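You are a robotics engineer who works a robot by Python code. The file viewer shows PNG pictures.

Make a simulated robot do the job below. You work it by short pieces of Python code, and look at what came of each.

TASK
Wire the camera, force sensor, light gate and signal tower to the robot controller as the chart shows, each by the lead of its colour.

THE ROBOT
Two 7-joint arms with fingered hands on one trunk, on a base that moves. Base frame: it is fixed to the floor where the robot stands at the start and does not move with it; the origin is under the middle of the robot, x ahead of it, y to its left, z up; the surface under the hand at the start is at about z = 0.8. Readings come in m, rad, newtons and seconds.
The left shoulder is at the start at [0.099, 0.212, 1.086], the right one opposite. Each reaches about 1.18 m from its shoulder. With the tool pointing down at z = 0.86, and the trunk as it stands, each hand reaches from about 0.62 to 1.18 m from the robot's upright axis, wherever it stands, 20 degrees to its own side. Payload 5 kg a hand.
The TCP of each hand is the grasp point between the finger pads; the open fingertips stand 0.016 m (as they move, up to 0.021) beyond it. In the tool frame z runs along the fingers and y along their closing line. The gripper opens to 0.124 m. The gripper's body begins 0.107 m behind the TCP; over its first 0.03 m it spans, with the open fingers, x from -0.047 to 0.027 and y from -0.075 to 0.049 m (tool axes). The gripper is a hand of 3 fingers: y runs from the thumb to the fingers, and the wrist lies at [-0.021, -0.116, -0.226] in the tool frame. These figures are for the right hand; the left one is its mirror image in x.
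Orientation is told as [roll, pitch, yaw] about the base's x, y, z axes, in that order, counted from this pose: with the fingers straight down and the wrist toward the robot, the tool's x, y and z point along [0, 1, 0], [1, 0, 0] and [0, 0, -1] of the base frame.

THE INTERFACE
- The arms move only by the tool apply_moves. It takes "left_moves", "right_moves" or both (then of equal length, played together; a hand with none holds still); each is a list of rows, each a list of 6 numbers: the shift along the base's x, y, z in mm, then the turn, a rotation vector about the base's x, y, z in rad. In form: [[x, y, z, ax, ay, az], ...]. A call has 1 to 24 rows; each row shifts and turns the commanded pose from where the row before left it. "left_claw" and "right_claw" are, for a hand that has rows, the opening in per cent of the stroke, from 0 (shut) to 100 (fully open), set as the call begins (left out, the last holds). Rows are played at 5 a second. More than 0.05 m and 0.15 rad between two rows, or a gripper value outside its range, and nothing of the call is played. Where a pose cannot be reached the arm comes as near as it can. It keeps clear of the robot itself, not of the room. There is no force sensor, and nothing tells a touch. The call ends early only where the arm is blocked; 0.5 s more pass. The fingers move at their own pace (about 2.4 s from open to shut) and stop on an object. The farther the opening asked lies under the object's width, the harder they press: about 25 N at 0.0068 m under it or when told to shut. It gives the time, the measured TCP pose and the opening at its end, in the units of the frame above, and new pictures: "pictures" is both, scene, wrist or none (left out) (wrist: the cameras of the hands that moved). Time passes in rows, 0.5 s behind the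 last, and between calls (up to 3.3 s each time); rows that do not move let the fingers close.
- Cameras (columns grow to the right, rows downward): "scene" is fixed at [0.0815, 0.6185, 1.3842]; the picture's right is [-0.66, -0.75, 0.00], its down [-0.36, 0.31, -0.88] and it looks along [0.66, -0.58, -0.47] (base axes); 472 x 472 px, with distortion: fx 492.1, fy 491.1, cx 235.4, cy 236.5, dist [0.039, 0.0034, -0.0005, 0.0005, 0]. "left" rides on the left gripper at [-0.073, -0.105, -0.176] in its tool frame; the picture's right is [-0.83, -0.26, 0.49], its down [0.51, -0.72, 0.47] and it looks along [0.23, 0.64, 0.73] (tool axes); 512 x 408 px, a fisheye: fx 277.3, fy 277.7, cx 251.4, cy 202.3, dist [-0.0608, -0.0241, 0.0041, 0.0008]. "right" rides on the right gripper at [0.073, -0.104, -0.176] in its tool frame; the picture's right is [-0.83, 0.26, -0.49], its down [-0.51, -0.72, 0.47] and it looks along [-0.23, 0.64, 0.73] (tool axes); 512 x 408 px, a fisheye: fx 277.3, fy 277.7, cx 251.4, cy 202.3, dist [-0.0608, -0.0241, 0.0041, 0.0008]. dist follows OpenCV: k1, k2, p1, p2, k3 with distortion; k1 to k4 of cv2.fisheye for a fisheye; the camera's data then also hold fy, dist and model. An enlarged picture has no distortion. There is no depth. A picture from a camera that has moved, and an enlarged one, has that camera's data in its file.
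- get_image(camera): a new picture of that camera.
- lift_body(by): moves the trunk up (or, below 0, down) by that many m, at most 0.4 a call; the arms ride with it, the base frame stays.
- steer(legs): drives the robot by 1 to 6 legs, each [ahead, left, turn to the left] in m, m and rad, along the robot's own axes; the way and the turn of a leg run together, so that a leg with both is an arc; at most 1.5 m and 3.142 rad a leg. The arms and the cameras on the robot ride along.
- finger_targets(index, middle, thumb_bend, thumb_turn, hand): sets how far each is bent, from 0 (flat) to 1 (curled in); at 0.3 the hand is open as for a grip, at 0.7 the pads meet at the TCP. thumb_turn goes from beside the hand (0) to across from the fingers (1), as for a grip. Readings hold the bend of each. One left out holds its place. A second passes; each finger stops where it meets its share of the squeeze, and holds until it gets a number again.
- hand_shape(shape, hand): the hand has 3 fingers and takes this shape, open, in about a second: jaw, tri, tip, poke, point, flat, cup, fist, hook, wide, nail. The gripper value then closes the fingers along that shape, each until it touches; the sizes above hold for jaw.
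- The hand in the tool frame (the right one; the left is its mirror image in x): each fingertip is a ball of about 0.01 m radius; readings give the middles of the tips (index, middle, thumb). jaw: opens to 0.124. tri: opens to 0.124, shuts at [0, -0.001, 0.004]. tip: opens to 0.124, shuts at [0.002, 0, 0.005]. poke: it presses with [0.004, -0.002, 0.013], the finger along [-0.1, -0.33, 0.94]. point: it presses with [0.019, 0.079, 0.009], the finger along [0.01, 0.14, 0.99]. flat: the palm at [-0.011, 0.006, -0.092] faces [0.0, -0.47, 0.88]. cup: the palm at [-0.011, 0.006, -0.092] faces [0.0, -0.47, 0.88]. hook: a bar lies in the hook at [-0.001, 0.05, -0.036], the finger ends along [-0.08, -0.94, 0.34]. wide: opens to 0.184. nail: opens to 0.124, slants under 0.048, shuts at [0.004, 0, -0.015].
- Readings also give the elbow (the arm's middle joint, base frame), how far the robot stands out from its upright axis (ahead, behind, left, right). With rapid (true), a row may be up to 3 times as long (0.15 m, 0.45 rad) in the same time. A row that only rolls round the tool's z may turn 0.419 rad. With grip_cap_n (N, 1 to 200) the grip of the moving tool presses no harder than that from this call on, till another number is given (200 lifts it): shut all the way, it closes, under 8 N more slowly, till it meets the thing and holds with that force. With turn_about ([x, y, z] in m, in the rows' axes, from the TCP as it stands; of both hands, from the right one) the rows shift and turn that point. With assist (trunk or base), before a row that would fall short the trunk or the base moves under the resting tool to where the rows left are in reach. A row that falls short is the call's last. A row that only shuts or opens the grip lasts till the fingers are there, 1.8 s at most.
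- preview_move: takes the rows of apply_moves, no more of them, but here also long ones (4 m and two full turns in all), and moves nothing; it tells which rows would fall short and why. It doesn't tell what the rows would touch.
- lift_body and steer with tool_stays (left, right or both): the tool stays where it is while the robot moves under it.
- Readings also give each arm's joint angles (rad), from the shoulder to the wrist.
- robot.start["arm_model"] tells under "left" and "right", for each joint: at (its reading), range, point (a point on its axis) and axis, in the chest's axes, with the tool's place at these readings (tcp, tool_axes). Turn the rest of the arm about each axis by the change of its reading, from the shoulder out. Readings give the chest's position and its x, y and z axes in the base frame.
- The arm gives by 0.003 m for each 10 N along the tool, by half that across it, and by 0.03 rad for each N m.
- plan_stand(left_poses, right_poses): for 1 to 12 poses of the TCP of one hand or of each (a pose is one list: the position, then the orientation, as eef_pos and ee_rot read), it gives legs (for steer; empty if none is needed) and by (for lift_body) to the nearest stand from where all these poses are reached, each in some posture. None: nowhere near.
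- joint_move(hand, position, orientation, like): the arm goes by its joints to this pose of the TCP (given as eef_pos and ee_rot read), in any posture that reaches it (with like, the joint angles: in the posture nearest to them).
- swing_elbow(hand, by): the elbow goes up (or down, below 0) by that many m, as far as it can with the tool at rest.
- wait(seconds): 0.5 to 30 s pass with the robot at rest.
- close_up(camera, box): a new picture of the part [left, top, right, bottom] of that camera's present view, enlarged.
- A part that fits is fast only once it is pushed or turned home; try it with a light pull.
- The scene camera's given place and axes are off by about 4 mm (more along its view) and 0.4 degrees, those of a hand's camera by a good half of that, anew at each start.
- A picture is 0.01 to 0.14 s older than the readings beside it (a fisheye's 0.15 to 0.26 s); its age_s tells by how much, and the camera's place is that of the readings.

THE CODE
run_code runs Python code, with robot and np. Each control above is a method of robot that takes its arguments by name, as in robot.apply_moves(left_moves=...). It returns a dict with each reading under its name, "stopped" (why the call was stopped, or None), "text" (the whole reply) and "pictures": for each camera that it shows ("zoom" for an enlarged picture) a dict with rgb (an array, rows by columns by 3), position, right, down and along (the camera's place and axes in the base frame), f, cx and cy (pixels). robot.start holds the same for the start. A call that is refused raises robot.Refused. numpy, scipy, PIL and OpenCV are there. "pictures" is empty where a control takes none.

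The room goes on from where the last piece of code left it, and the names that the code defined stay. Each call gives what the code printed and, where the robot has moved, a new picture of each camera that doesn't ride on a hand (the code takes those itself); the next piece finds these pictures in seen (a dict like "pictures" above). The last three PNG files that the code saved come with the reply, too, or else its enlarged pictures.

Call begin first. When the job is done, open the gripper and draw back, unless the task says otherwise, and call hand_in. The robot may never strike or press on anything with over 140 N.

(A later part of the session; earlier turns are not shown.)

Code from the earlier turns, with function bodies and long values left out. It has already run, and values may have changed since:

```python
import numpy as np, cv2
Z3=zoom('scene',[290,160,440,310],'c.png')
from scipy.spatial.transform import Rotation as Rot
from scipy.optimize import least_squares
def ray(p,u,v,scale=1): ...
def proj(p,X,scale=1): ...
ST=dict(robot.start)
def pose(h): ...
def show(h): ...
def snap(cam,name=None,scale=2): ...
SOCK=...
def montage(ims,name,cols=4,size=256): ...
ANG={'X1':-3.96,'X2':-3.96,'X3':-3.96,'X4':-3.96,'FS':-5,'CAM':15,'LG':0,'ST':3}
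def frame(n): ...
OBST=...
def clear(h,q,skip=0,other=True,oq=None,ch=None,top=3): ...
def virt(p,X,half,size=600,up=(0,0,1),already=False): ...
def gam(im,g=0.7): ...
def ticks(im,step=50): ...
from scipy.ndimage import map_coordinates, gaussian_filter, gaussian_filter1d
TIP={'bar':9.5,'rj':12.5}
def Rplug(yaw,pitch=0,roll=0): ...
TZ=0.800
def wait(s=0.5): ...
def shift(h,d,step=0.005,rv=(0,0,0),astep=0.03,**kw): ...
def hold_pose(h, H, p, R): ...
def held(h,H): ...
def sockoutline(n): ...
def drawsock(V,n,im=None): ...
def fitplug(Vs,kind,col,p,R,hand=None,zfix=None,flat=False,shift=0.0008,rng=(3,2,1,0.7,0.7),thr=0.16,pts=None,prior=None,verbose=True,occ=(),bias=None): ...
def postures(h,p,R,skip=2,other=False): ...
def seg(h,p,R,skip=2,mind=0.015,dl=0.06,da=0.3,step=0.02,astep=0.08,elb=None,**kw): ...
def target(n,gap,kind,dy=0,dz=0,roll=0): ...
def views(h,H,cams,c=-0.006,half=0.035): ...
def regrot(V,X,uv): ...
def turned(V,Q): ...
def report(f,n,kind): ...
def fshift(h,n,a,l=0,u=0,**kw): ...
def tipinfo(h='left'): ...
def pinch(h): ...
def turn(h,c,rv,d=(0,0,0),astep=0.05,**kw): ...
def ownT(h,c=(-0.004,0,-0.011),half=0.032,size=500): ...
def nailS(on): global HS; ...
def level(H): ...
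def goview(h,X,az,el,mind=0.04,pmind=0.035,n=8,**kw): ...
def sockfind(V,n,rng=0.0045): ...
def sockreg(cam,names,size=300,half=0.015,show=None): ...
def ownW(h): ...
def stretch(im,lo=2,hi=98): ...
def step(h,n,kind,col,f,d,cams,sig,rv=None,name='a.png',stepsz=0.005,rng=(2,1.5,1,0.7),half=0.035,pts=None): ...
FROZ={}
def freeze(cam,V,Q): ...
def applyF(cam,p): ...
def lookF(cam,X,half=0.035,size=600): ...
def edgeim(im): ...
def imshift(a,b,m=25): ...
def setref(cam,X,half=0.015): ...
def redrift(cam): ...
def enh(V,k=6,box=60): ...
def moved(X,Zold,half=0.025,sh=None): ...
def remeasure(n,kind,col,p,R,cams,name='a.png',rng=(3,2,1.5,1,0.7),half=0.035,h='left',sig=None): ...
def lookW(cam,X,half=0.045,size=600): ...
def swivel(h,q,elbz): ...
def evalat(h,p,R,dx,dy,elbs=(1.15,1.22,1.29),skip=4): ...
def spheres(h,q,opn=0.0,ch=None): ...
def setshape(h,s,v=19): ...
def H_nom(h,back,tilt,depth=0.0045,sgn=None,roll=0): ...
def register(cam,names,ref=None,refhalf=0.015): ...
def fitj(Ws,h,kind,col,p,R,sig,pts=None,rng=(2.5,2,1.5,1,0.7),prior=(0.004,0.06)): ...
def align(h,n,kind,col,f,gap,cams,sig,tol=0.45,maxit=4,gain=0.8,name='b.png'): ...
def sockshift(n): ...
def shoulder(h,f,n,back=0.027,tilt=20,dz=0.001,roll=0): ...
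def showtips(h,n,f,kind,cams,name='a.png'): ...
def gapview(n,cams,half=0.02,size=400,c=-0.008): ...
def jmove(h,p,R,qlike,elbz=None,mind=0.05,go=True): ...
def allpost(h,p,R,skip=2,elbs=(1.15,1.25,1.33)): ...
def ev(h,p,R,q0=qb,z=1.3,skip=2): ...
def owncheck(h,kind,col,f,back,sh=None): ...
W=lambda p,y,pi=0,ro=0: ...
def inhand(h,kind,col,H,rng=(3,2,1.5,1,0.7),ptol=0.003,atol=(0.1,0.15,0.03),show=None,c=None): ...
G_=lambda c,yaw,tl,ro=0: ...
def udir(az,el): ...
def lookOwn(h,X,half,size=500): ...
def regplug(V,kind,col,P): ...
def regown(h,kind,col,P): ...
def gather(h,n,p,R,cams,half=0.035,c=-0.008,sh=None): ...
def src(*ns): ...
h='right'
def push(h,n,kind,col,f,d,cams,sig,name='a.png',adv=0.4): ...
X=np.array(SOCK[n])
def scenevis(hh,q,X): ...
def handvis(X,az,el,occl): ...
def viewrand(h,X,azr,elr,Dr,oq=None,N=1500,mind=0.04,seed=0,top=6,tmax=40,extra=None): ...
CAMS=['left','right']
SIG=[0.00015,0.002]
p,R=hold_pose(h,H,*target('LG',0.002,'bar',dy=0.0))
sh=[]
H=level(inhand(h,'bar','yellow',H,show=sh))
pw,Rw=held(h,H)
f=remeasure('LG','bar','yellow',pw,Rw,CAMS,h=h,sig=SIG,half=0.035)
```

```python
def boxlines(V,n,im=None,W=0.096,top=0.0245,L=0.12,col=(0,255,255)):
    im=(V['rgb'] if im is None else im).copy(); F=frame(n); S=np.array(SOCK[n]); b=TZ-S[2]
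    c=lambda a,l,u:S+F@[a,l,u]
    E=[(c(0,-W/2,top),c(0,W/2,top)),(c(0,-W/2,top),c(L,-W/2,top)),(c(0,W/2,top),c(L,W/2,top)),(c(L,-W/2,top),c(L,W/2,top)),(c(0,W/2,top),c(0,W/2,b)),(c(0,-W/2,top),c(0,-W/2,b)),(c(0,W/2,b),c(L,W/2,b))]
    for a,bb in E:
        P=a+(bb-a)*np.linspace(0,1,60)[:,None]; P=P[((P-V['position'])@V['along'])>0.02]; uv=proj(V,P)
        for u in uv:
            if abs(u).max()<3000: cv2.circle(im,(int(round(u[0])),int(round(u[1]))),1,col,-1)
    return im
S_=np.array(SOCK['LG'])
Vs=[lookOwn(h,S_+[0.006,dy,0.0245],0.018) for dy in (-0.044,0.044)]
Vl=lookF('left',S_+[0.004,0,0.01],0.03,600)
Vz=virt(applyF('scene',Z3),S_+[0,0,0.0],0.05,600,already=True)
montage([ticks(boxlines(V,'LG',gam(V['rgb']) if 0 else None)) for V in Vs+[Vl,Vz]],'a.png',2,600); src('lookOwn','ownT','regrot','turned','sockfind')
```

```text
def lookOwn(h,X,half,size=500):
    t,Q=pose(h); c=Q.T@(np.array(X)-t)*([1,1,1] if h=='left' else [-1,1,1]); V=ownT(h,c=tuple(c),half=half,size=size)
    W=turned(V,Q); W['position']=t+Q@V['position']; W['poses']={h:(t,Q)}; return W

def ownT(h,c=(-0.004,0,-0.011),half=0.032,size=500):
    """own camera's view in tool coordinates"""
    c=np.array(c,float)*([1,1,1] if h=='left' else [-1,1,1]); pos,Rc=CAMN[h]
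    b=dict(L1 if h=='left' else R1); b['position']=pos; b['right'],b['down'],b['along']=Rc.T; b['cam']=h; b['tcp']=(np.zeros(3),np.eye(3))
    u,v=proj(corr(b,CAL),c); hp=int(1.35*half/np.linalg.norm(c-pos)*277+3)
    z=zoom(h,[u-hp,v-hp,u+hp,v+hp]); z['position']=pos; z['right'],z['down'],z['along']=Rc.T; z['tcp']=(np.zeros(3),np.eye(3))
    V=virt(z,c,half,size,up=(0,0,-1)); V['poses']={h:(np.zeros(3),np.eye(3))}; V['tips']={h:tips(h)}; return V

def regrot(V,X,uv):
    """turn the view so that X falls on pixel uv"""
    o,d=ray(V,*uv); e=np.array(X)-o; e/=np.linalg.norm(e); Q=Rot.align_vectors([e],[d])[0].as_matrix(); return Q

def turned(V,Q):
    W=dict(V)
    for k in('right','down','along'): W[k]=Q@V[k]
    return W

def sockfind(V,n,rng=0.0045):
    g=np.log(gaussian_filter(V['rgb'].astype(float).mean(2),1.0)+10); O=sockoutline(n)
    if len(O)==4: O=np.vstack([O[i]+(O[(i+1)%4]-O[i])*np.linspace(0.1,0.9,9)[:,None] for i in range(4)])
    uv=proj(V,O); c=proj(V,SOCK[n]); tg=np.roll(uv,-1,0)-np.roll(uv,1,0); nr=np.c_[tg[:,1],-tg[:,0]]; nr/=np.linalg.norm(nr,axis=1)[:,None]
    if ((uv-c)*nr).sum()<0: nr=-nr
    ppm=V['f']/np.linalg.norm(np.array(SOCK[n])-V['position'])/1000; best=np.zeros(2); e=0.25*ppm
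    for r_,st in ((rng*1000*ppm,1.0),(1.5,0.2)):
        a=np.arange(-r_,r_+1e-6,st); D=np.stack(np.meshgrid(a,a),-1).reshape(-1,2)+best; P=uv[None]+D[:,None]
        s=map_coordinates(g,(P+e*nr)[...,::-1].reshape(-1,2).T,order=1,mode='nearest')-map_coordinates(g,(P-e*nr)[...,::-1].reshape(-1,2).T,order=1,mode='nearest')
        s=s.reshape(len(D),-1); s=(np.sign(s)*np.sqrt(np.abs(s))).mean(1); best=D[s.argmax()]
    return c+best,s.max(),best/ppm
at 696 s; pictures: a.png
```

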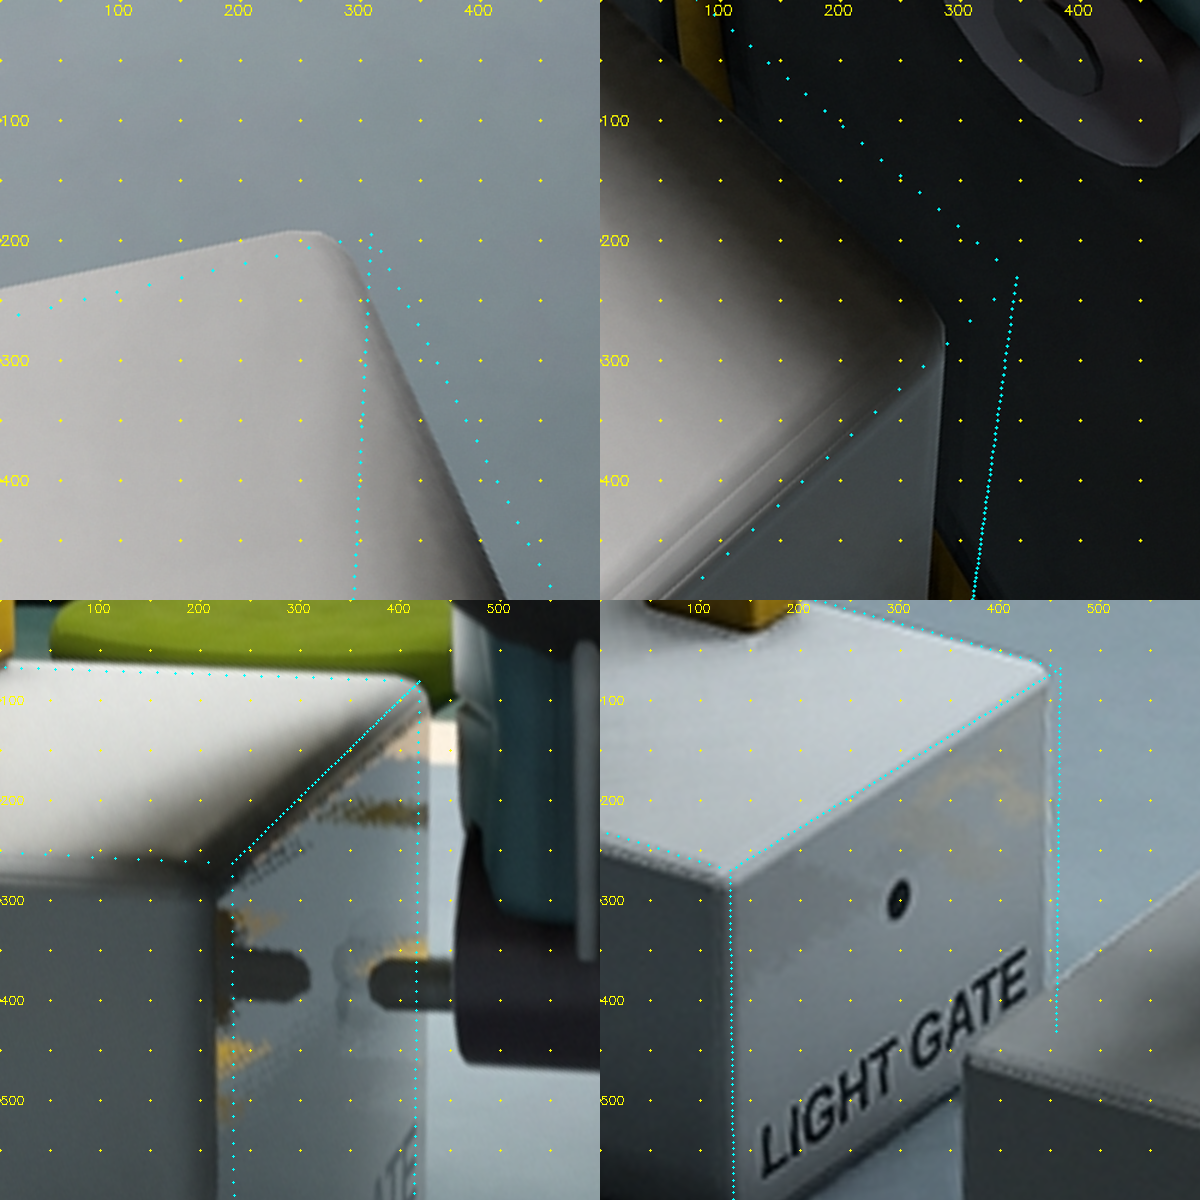

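```python
def edgepts(V,u0,u1,rng=12,n=15,sgn=0):
    g=gaussian_filter(np.log(V['rgb'].astype(float).mean(2)+8),1.0); u0=np.array(u0,float); u1=np.array(u1,float); e=(u1-u0)/np.linalg.norm(u1-u0); nr=np.array([e[1],-e[0]]); s=np.arange(-rng,rng,0.25); out=[]
    for t in np.linspace(0,1,n):
        q=u0+(u1-u0)*t+s[:,None]*nr; d=gaussian_filter1d(map_coordinates(g,q[:,::-1].T,order=1,mode='nearest'),3,order=1); d=np.abs(d) if sgn==0 else d*sgn; out.append(q[d.argmax()])
    return np.array(out)
k=5/6
Ed=[(0,'rt',edgepts(Vs[0],(10,238),(225,195),6)),(0,'ft',edgepts(Vs[0],(298,232),(410,480),6)),
    (1,'ft',edgepts(Vs[1],(170,160),(265,245),8)),(1,'lv',edgepts(Vs[1],(285,300),(277,420),6)),(1,'lb',edgepts(Vs[1],(270,308),(85,490),4)),
    (2,'rv',edgepts(Vl,(429,165),(427,330),5)),(2,'rt',edgepts(Vl,(150,64),(380,75),5)),(2,'nv',edgepts(Vl,(218,470),(217,590),5)),
    (3,'rv',edgepts(Vz,(448,110),(445,370),5)),(3,'rt',edgepts(Vz,(240,8),(420,57),5))]
VV=Vs+[Vl,Vz]; ims=[V['rgb'].copy() for V in VV]
for i,nm,P in Ed:
    for u in P: cv2.circle(ims[i],tuple(int(round(x)) for x in u),2,(255,0,0),-1)
def boxres(x,Ed=Ed,VV=VV):
    yaw,W,top,r=x[0],x[1]/1000,x[2]/1000,x[3]/1000; F=Rplug(yaw); S=np.array(SOCK['LG'])+F@[0,x[7]/1000,0]; out=[]
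    for i,nm,P in Ed:
        a,d,rr={'rt':([0,-W/2+r,top-r],[1,0,0],r),'ft':([r,0,top-r],[0,1,0],r),'lv':([r,W/2-r,0],[0,0,1],r),'rv':([r,-W/2+r,0],[0,0,1],r),'lb':([0,W/2,top-r],[1,0,0],0),'nv':([0,W/2-r,0],[0,0,1],0)}[nm]
        a=S+F@a; d=F@d; cen=S+F@[0.05,0,-0.01]
        for u in P:
            o,dd=ray(VV[i],*u); dd=dd/np.linalg.norm(dd)
            if i<2: o=o+x[4:7]/1000
            nr=np.cross(dd,d); nr/=np.linalg.norm(nr); nr*=np.sign((a-cen)@nr) if rr else 1
            out.append(((o-a)@nr-rr)*1000)
    return np.array(out)
s=least_squares(lambda x:np.r_[boxres(x)/0.15,x[4:7]/2,(x[3]-2)/0.5,x[7]/0.05],[0,96,24.5,2,0,0,0,0.],loss='soft_l1'); print(s.x.round(2)); r_=boxres(s.x).reshape(len(Ed),-1)
print([(e[0],e[1],round(a.mean(),2),round(a.std(),2)) for e,a in zip(Ed,r_)]); montage(ims,'a.png',2,500)
```

```text
[-2.38 90.92 26.46  1.87 -6.98 -3.61 -9.72  2.33]
[(0, 'rt', np.float64(0.0), np.float64(0.03)), (0, 'ft', np.float64(-0.09), np.float64(0.16)), (1, 'ft', np.float64(0.23), np.float64(0.29)), (1, 'lv', np.float64(-0.02), np.float64(0.03)), (1, 'lb', np.float64(-0.08), np.float64(0.22)), (2, 'rv', np.float64(0.57), np.float64(0.04)), (2, 'rt', np.float64(-0.13), np.float64(0.01)), (2, 'nv', np.float64(-0.06), np.float64(0.04)), (3, 'rv', np.float64(-0.42), np.float64(0.13)), (3, 'rt', np.float64(0.47), np.float64(0.36))]
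at 696 s; pictures: a.png
```

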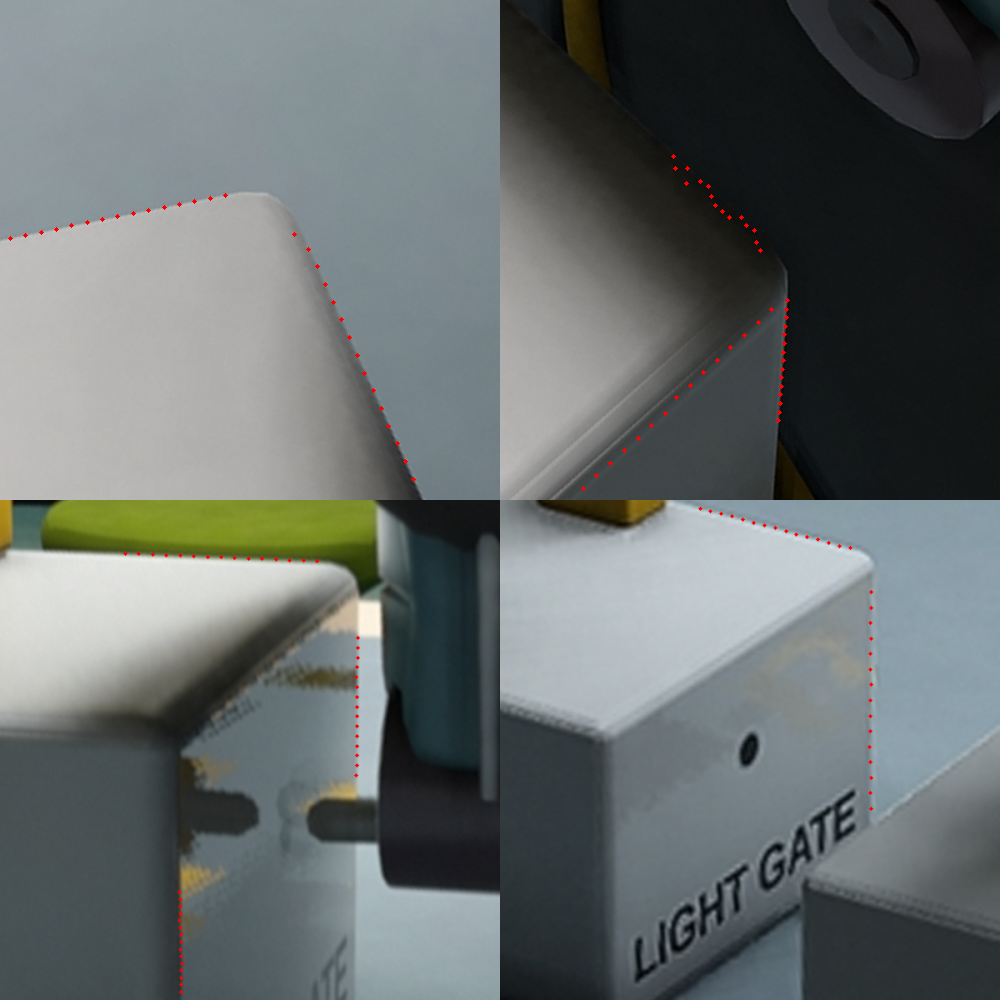

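```python
Ed2=[e for e in Ed if not (e[0]==1 and e[1]=='ft')]
def boxres2(x):
    Q=Rot.from_rotvec(np.radians(x[8:11])).as_matrix(); VV2=[turned(V,Q) for V in VV[:2]]+VV[2:]
    return boxres(x,Ed2,VV2)
s=least_squares(lambda x:np.r_[boxres2(x)/0.15/3,x[4:7]/1.5,(x[3]-2)/0.5,x[7]/0.02,x[8:11]/0.5],[0,96,24.5,2,0,0,0,0.,0,0,0]); print(s.x.round(2)); r_=boxres2(s.x).reshape(len(Ed2),-1)
print([(e[0],e[1],round(float(a.mean()),2),round(float(a.std()),2)) for e,a in zip(Ed2,r_)])
Wo=f['Ws'][1]; Wo2=turned(Wo,Rot.from_rotvec(np.radians(s.x[8:11])).as_matrix()); Wo2['position']=Wo['position']+s.x[4:7]/1000
ANG['LG']=float(s.x[0])
g=fitplug([f['Ws'][0],Wo2],'bar','yellow',f['p'],f['R'],shift=0.0002,prior=(0.004,0.1),rng=(3,2,1,0.7)); report(g,'LG','bar'); montage([ticks(i) for i in g['ims']],'a.png',2,700)
```

```text
[ -2.82  89.42  26.42   3.2   -4.6   -8.98 -10.55   0.03   0.56  -0.    -1.57]
[(0, 'rt', 0.18, 0.03), (0, 'ft', -0.09, 0.1), (1, 'lv', 0.09, 0.08), (1, 'lb', -0.12, 0.13), (2, 'rv', 0.18, 0.04), (2, 'rt', -0.17, 0.01), (2, 'nv', -0.93, 0.05), (3, 'rv', -1.07, 0.13), (3, 'rt', 0.12, 0.4)]
fit [ 0.7039 -0.2946  0.8502] [7.  7.2 0.2] n [32, 76] med 0.17 offs [[0.1, -0.2], [-0.0, 0.2]] bias [-0.06 -0.26]
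tip rel socket [ahead,left,up] mm [-2.66  1.45  6.72] yaw,pitch,roll [9.8 7.2 0.2]
at 696 s; pictures: a.png
```

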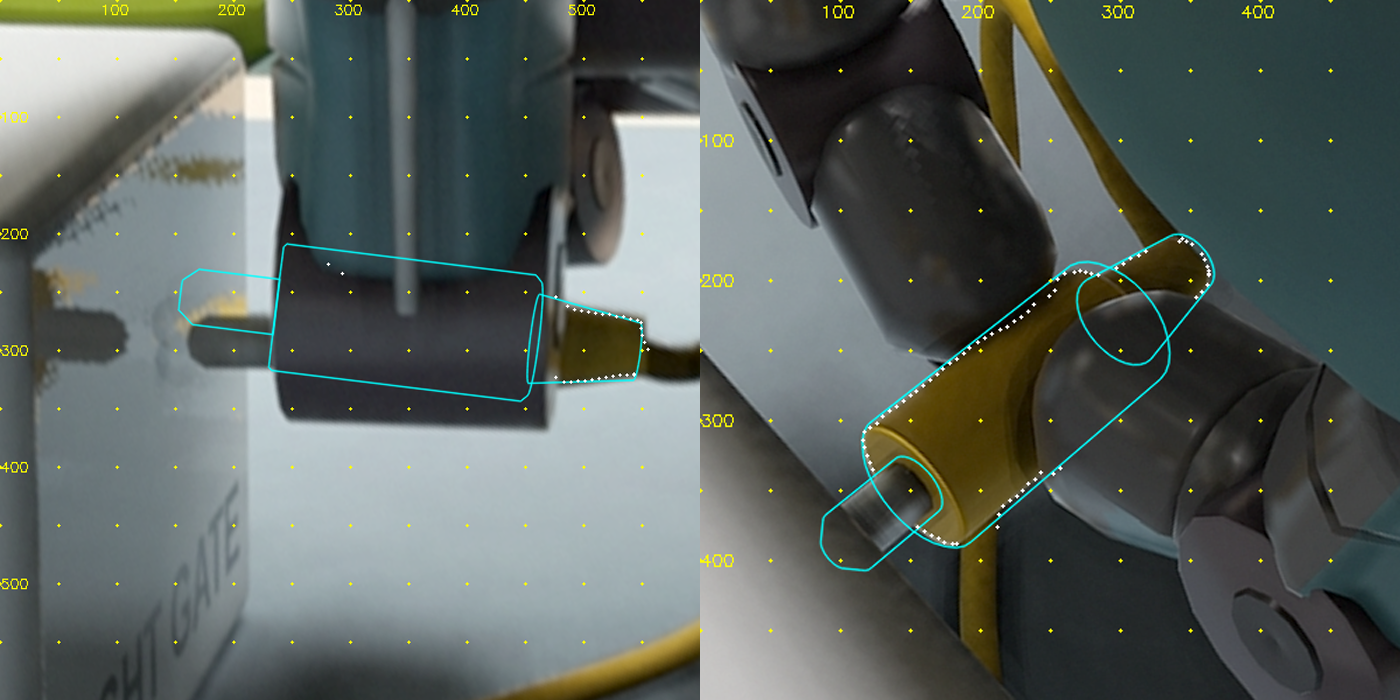

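```python
ANG['LG']=0.; sh=[]
for Xc in ([0.716,-0.247,0.86],[0.774,-0.26,0.95],[0.836,-0.247,0.86]): moved(np.array(Xc),Z3,half=0.02,sh=sh)
montage(sh[0::2]+sh[1::2],'a.png',3,400)
montage([ticks(boxlines(virt(applyF('scene',Z3),S_+[0.04,0,0.0],0.09,900,already=True),'LG'))],'b.png',1,900)
```

```text
scene shift mm [ 0.52 -3.11] 0.02
 scene shift mm [ 2.29 -1.73] 0.79
 scene shift mm [ 3.33 -3.33] 0.40
at 696 s; pictures: a.png, b.png
```

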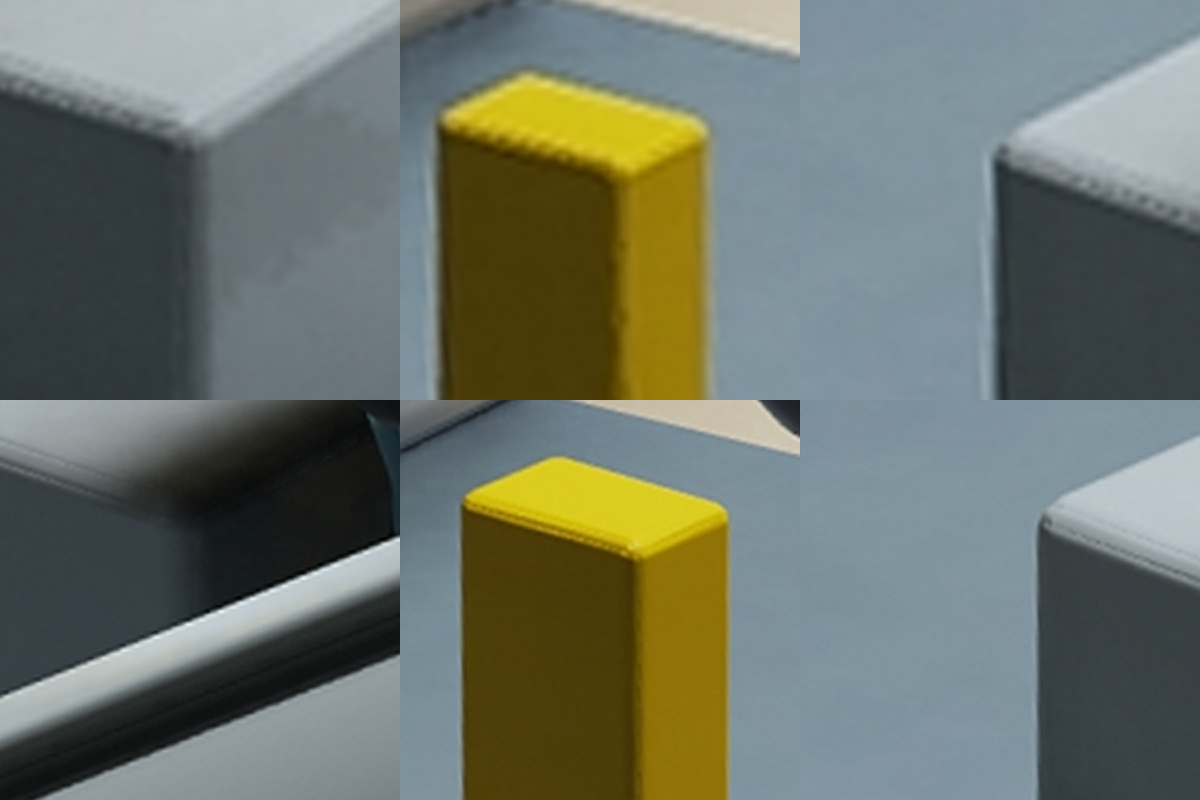

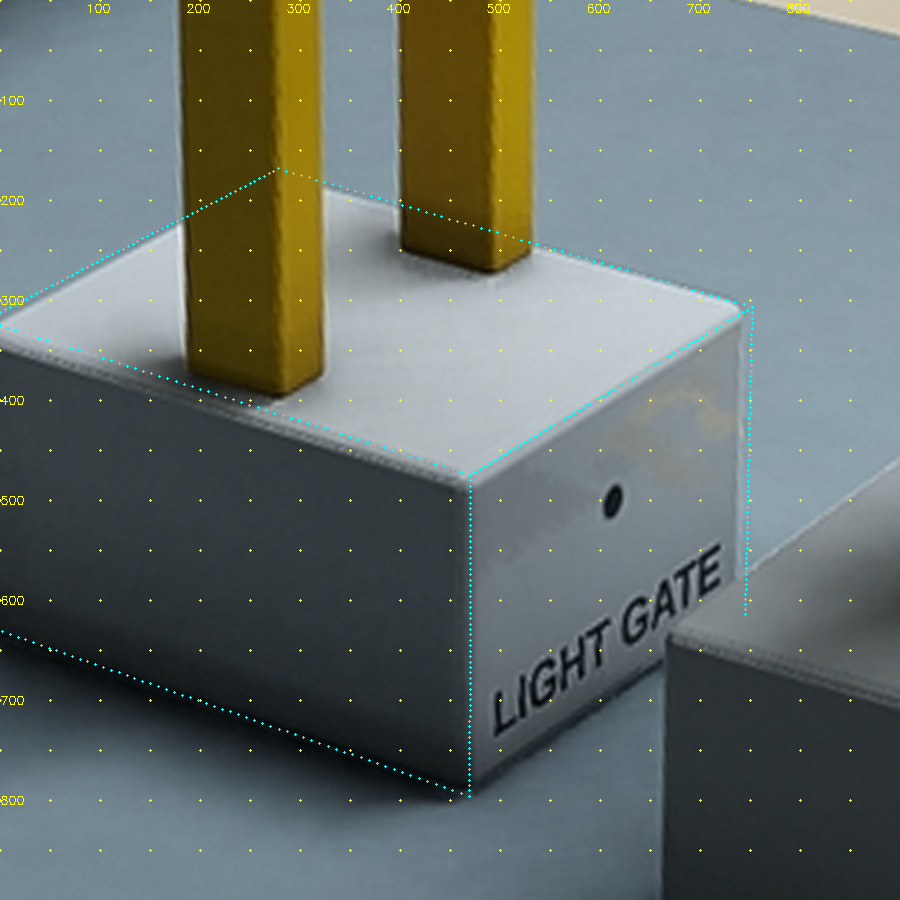

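```python
old=np.array(SOCK['LG']); new=np.array([0.7162,-0.2985,0.8445])
Vt=lookF('left',old,0.015,300); Q=regrot(Vt,new,proj(Vt,old)); FROZ['left']['R']=Q@FROZ['left']['R']; SOCK['LG']=new; Xr,hr,_=FROZ['left']['ref']; setref('left',Xr,hr)
VV=Vs+[turned(Vl,Q)]; Ed2=[e for e in Ed if e[0]<3 and not (e[0]==1 and e[1]=='ft')]
s=least_squares(lambda x:np.r_[boxres2(x)/0.15/3,x[4:7]/1.5,(x[3]-2.5)/0.5,x[7]/0.02,x[8:11]/0.4,(x[1]-96)/1,(x[2]-25)/1],[-2,96,24.5,2,0,0,0,0.,0,0,0]); print(s.x.round(2)); r_=boxres2(s.x).reshape(len(Ed2),-1)
print([(e[0],e[1],round(float(a.mean()),2),round(float(a.std()),2)) for e,a in zip(Ed2,r_)])
Wo2=turned(Wo,Rot.from_rotvec(np.radians(s.x[8:11])).as_matrix()); Wo2['position']=Wo['position']+s.x[4:7]/1000
ANG['LG']=float(s.x[0]); BOXF=s.x.copy()
Wl=turned(f['Ws'][0],Q)
g=fitplug([Wl,Wo2],'bar','yellow',f['p'],f['R'],shift=0.0002,prior=(0.004,0.1),rng=(3,2,1,0.7),pts=[(0,(9.5,0,0),np.array([161,290]))]); report(g,'LG','bar'); montage([ticks(drawsock(V,'LG',i)) for V,i in zip([Wl,Wo2],g['ims'])],'a.png',2,700)
```

```text
[-2.14 98.34 25.89  2.49 -1.91 -2.63 -0.39  0.   -0.07  0.25 -0.14]
[(0, 'rt', 0.02, 0.03), (0, 'ft', 0.02, 0.14), (1, 'lv', -0.04, 0.04), (1, 'lb', -0.07, 0.21), (2, 'rv', -0.2, 0.04), (2, 'rt', 0.01, 0.02), (2, 'nv', -0.21, 0.05)]
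fit [ 0.7031 -0.299   0.847 ] [5.1 0.6 0.4] n [35, 76] med 0.08 offs [[-0.3, 0.2], [0.2, -0.4]] bias [-0.15  0.08]
tip rel socket [ahead,left,up] mm [-3.64  0.21  2.56] yaw,pitch,roll [7.2 0.6 0.4]
at 696 s; pictures: a.png
```

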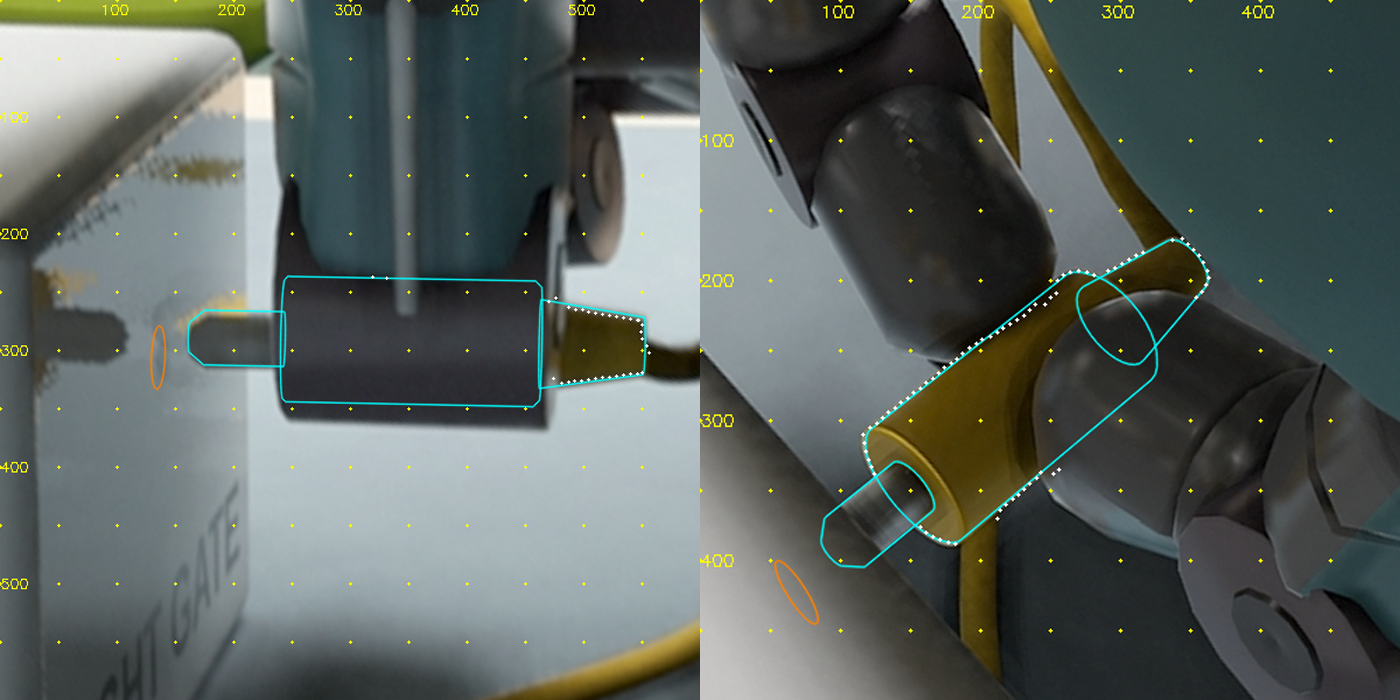

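```python
OBST['lg']=('box',np.array(SOCK['LG'])+frame('LG')@[0.06,0,-0.0105],frame('LG'),np.array([0.06,0.049,0.0365]))
OBST['lgp']=('box',np.array(SOCK['LG'])+frame('LG')@[0.06,0,0.066],frame('LG'),np.array([0.012,0.044,0.0505]))
BOXOFF={'right':BOXF[4:7].copy(),'left':np.zeros(3)}
def boxline(n,nm):
    W,top,r=BOXF[1:4]/1000; F=frame(n)
    a,d,rr,sp={'rt':([0,-W/2+r,top-r],[1,0,0],r,(0.006,0.018)),'ft':([r,0,top-r],[0,1,0],r,(-W/2+0.005,-W/2+0.016)),'lv':([r,W/2-r,0],[0,0,1],r,(0.008,0.021)),'lb':([0,W/2,top-r],[1,0,0],0,(0.006,0.018))}[nm]
    return np.array(SOCK[n])+F@a,F@d,rr,sp
def regbox(h,n,sh=None):
    S=np.array(SOCK[n]); F=frame(n); Q=Rot.from_rotvec(np.radians(BOXF[8:11])).as_matrix(); cen=S+F@[0.05,0,-0.01]
    Vb=[turned(lookOwn(h,S+F@[0.006,dy,0.0245]-BOXOFF[h]/1000,0.02),Q) for dy in (-0.044,0.044)]; x=BOXOFF[h].copy()
    for rng,names in ((35,[(0,'rt'),(0,'ft')]),(10,[(0,'rt'),(0,'ft'),(1,'lv')]),(5,[(0,'rt'),(0,'ft'),(1,'lv')])):
        data=[]
        for i,nm in names:
            a,d,rr,sp=boxline(n,nm); o=Vb[i]['position']+x/1000; nr=np.cross(a-o,d); nr/=np.linalg.norm(nr); nr*=np.sign((a-cen)@nr)
            u=[proj(Vb[i],a+d*t+nr*rr-x/1000) for t in sp]; data.append((i,a,d,rr,edgepts(Vb[i],*u,rng,n=11)))
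        def res(x):
            out=[]
            for i,a,d,rr,P in data:
                for u in P:
                    o,dd=ray(Vb[i],*u); nr=np.cross(dd,d); nr/=np.linalg.norm(nr); nr*=np.sign((a-cen)@nr); out.append(((o+x/1000-a)@nr-rr)*1000)
            return np.array(out)
        x=least_squares(lambda x:np.r_[res(x)/0.45,(x-BOXOFF[h])/1.0],x).x
    print(' regbox',x.round(2),'rms %.2f'%res(x).std())
    if sh is not None:
        for i in (0,1):
            im=Vb[i]['rgb'].copy()
            for d_ in data:
                if d_[0]==i:
                    for u in d_[4]: cv2.circle(im,tuple(int(round(c)) for c in u),2,(255,0,0),-1)
            sh.append(im)
    W=turned(ownW(h),Q); W['position']=W['position']+x/1000; return W
def pintip(V,p,R,L=9.5):
    """tip and centre line of the dark pin seen from the side"""
    g=gaussian_filter(np.log(V['rgb'].astype(float).mean(2)+8),1.0); c=proj(V,p+R[:,0]*L/1000); b=proj(V,p); e=(c-b)/np.linalg.norm(c-b); nr=np.array([e[1],-e[0]]); ppm=np.linalg.norm(c-b)/L
    prof=[(0,0),(0,1.0),(-0.6,1.95),(0,-1.0),(-0.6,-1.95)]; nn=[(1,0),(0.9,0.4),(0.7,0.7),(0.9,-0.4),(0.7,-0.7)]
    for t in (-2,-3,-4,-5): prof+=[(t,2.72),(t,-2.72)]; nn+=[(0,1),(0,-1)]
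    P=np.array([a*e+b_*nr for a,b_ in prof])*ppm; N=np.array([a*e+b_*nr for a,b_ in nn])*0.3*ppm; a=np.arange(-2.5*ppm,2.5*ppm,0.3); D=np.stack(np.meshgrid(a,a),-1).reshape(-1,2); X=c+D[:,None]+P[None]
    s=(map_coordinates(g,(X+N)[...,::-1].reshape(-1,2).T,order=1,mode='nearest')-map_coordinates(g,(X-N)[...,::-1].reshape(-1,2).T,order=1,mode='nearest')).reshape(len(D),-1)
    s=(np.sign(s)*np.sqrt(abs(s))).mean(1); return c+D[s.argmax()],s.max()
def measLG(p,R,pin=True,name='a.png'):
    redrift('left'); V=lookF('left',p-0.008*R[:,0],0.035); sh=[]; W=regbox('right','LG',sh)
    pts=None
    if pin: u,sc=pintip(V,p,R); pts=[(0,(9.5,0,0),u)]; print(' pin',u.round(1),'%.2f'%sc)
    g=fitplug([V,W],'bar','yellow',p,R,shift=0.00015,prior=(0.004,0.06),rng=(3,2,1,0.7),pts=pts); g['e'],g['a']=report(g,'LG','bar'); g['Ws']=[V,W]
    montage([drawsock(Vv,'LG',i) for Vv,i in zip([V,W],g['ims'])]+sh,name,2,500); tipinfo('right'); return g
def stepm(h,n,kind,f,d,meas,rv=None,stepsz=0.003,**kw):
    F=frame(n); dw=F@np.array(d)/1000; p,R=f['p'],f['R']
    if rv is not None:
        tip=p+R[:,0]*TIP[kind]/1000; rw=F@np.radians(rv); turn(h,tip,rw,dw); Q=Rot.from_rotvec(rw).as_matrix(); p=tip+Q@(p-tip); R=Q@R
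    elif np.any(d): shift(h,dw,step=stepsz)
    return meas(p+dw,R,**kw)
f=stepm(h,'LG','bar',g,[1,0,-2.3],measLG,rv=[0,0,-5]); print(clear(h,ST['right_joint angles'],2,top=4))
```

```text
drift left [-0.12  0.  ] 0.99
 regbox [-1.55 -3.01 -0.54] rms 0.12
 pin [138.6 274.3] 0.50
fit [ 0.7051 -0.2995  0.8472] [0.5 0.7 0.4] n [49, 75] med 0.12 offs [[-0.4, 0.3], [0.2, -0.5]] bias [-0.15  0.09]
tip rel socket [ahead,left,up] mm [-1.6  -0.96  2.85] yaw,pitch,roll [2.7 0.7 0.4]
t 697.4 w 0.0045 [ 0.006   0.0104 -0.0136] [ 0.0024 -0.0152 -0.0162] d 26.0
[(0.009, 'lg', 'hand3'), (0.009, 'st', 'hand5'), (0.016, 'tower', 'hand9'), (0.043, 'lgp', 'hand10')]
at 697 s; pictures: scene, a.png
```

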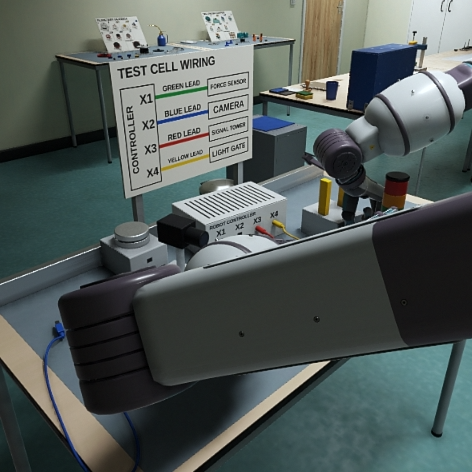

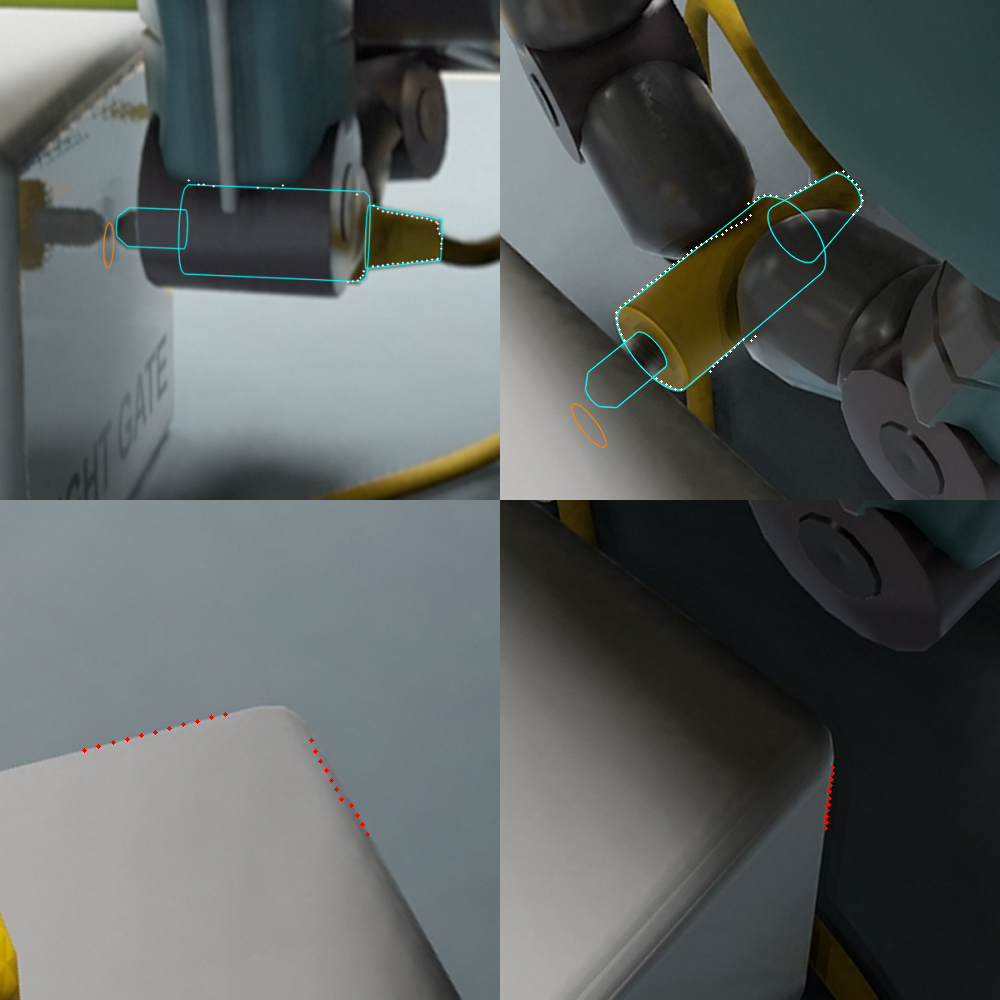

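```python
f=stepm(h,'LG','bar',f,[0,0.6,-2.3],measLG)
for i in range(3):
    e=f['e']
    if abs(e[1])<0.4 and abs(e[2])<0.4: break
    f=stepm(h,'LG','bar',f,[min(0,-e[0]-1.0),-0.8*e[1],-0.8*e[2]],measLG)
```

```text
shift [ 0.   0.6 -2.3] got [-0.1  0.2 -0.3] at [ 0.6838 -0.2971  0.8376] w 0.0045
 drift left [-0.45  0.22] 0.98
 regbox [-1.57 -2.98 -0.57] rms 0.12
 pin [146.2 281.4] 0.50
fit [ 0.705  -0.2992  0.8469] [0.4 0.4 0.4] n [54, 77] med 0.13 offs [[-0.4, 0.3], [0.2, -0.5]] bias [-0.18  0.08]
tip rel socket [ahead,left,up] mm [-1.63 -0.69  2.45] yaw,pitch,roll [2.6 0.4 0.4]
t 698.4 w 0.0045 [ 0.006   0.0104 -0.0136] [ 0.0024 -0.0152 -0.0162] d 26.0
shift [ 0.   0.6 -2. ] got [0.  0.1 0. ] at [ 0.6838 -0.297   0.8376] w 0.0045
 drift left [0.02 0.28] 0.98
 regbox [-1.63 -3.16 -0.67] rms 0.13
 pin [145.7 281.8] 0.46
fit [ 0.7051 -0.2991  0.8468] [0.6 0.4 0.3] n [55, 77] med 0.13 offs [[-0.4, 0.3], [0.2, -0.5]] bias [-0.19  0.08]
tip rel socket [ahead,left,up] mm [-1.58 -0.6   2.41] yaw,pitch,roll [2.8 0.4 0.3]
t 699.3 w 0.0045 [ 0.006   0.0104 -0.0136] [ 0.0024 -0.0152 -0.0162] d 26.0
shift [ 0.   0.5 -1.9] got [ 0.  -0.1 -0.2] at [ 0.6838 -0.2971  0.8374] w 0.0045
 drift left [-0.27  0.11] 0.98
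 regbox [-1.51 -2.86 -0.55] rms 0.13
 pin [146.2 283.2] 0.47
fit [ 0.7051 -0.2991  0.8467] [0.4 0.3 0.3] n [50, 76] med 0.12 offs [[-0.4, 0.3], [0.2, -0.5]] bias [-0.2   0.08]
tip rel socket [ahead,left,up] mm [-1.56 -0.54  2.23] yaw,pitch,roll [2.6 0.3 0.3]
t 700.2 w 0.0045 [ 0.006   0.0104 -0.0136] [ 0.0024 -0.0152 -0.0162] d 26.0
shift [ 0.   0.4 -1.8] got [-1.4 -0.4  1.4] at [ 0.6824 -0.2975  0.8388] w 0.0045
 drift left [-0.38  0.3 ] 0.97
 regbox [ 0.08 -2.28 -1.86] rms 0.14
 pin [146.3 284.2] 0.45
fit [ 0.7052 -0.299   0.8465] [0.5 0.1 0.3] n [51, 77] med 0.13 offs [[-0.4, 0.3], [0.2, -0.4]] bias [-0.23  0.08]
tip rel socket [ahead,left,up] mm [-1.53 -0.44  1.98] yaw,pitch,roll [2.6 0.1 0.3]
t 701.2 w 0.0045 [ 0.006   0.0104 -0.0136] [ 0.0024 -0.0152 -0.0162] d 26.0
at 701 s; pictures: scene, a.png
```

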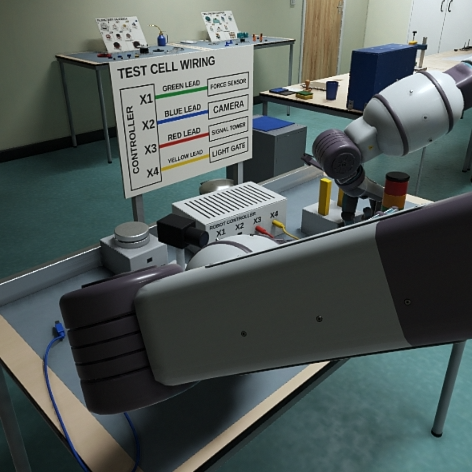

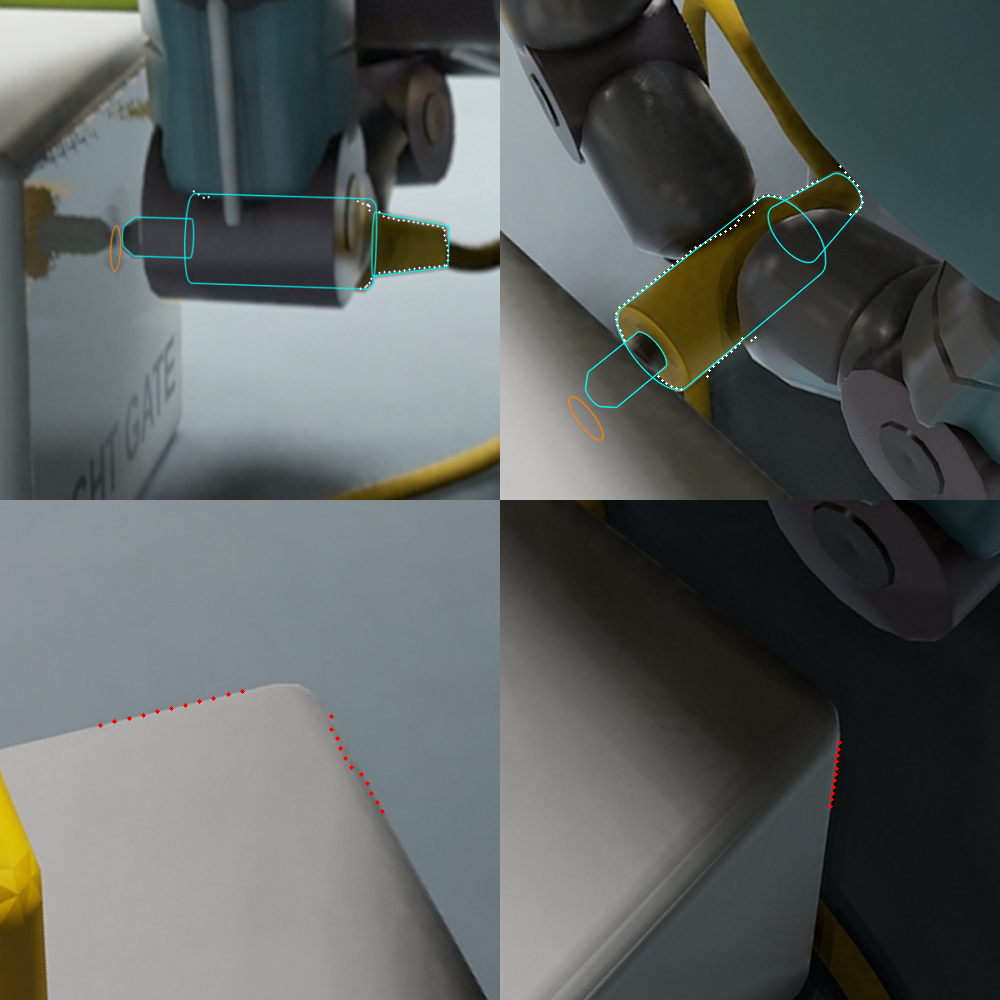

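```python
ims=[lookF('left',[0.66,-0.30,0.87],0.05,600)['rgb'],lookF('left',[0.62,-0.28,1.03],0.08,600)['rgb'],lookF('scene',[0.62,-0.28,1.03],0.08,600)['rgb'],lookF('scene',[0.74,-0.24,0.98],0.08,600)['rgb']]
montage([gam(i) for i in ims],'a.png',2,600); show(h); print(clear(h,ST['right_joint angles'],2,top=7))
p0=pose(h)[0]; fshift(h,'LG',0,-2,9,step=0.003); snap('left','b.png');0
```

```text
right [ 0.6824 -0.2975  0.8388] [  -1.7   -0.4 -101.7] w 0.0045 q [1.913, 0.675, -2.026, 1.639, -1.843, 1.717, -0.354] elb [0.4535, -0.4843, 1.2675] t 701.2
[(0.007, 'st', 'hand5'), (0.009, 'lg', 'hand3'), (0.017, 'tower', 'hand9'), (0.041, 'lgp', 'hand10'), (0.046, 'table', 'hand2'), (0.099, 'lefthand3', 'fore7'), (0.109, 'ctrl', 'hand13')]
shift [-0.1 -2.   9. ] got [ 1.1  0.1 -0.3] at [ 0.6835 -0.2974  0.8385] w 0.0045
at 703 s; pictures: scene, a.png, b.png
```

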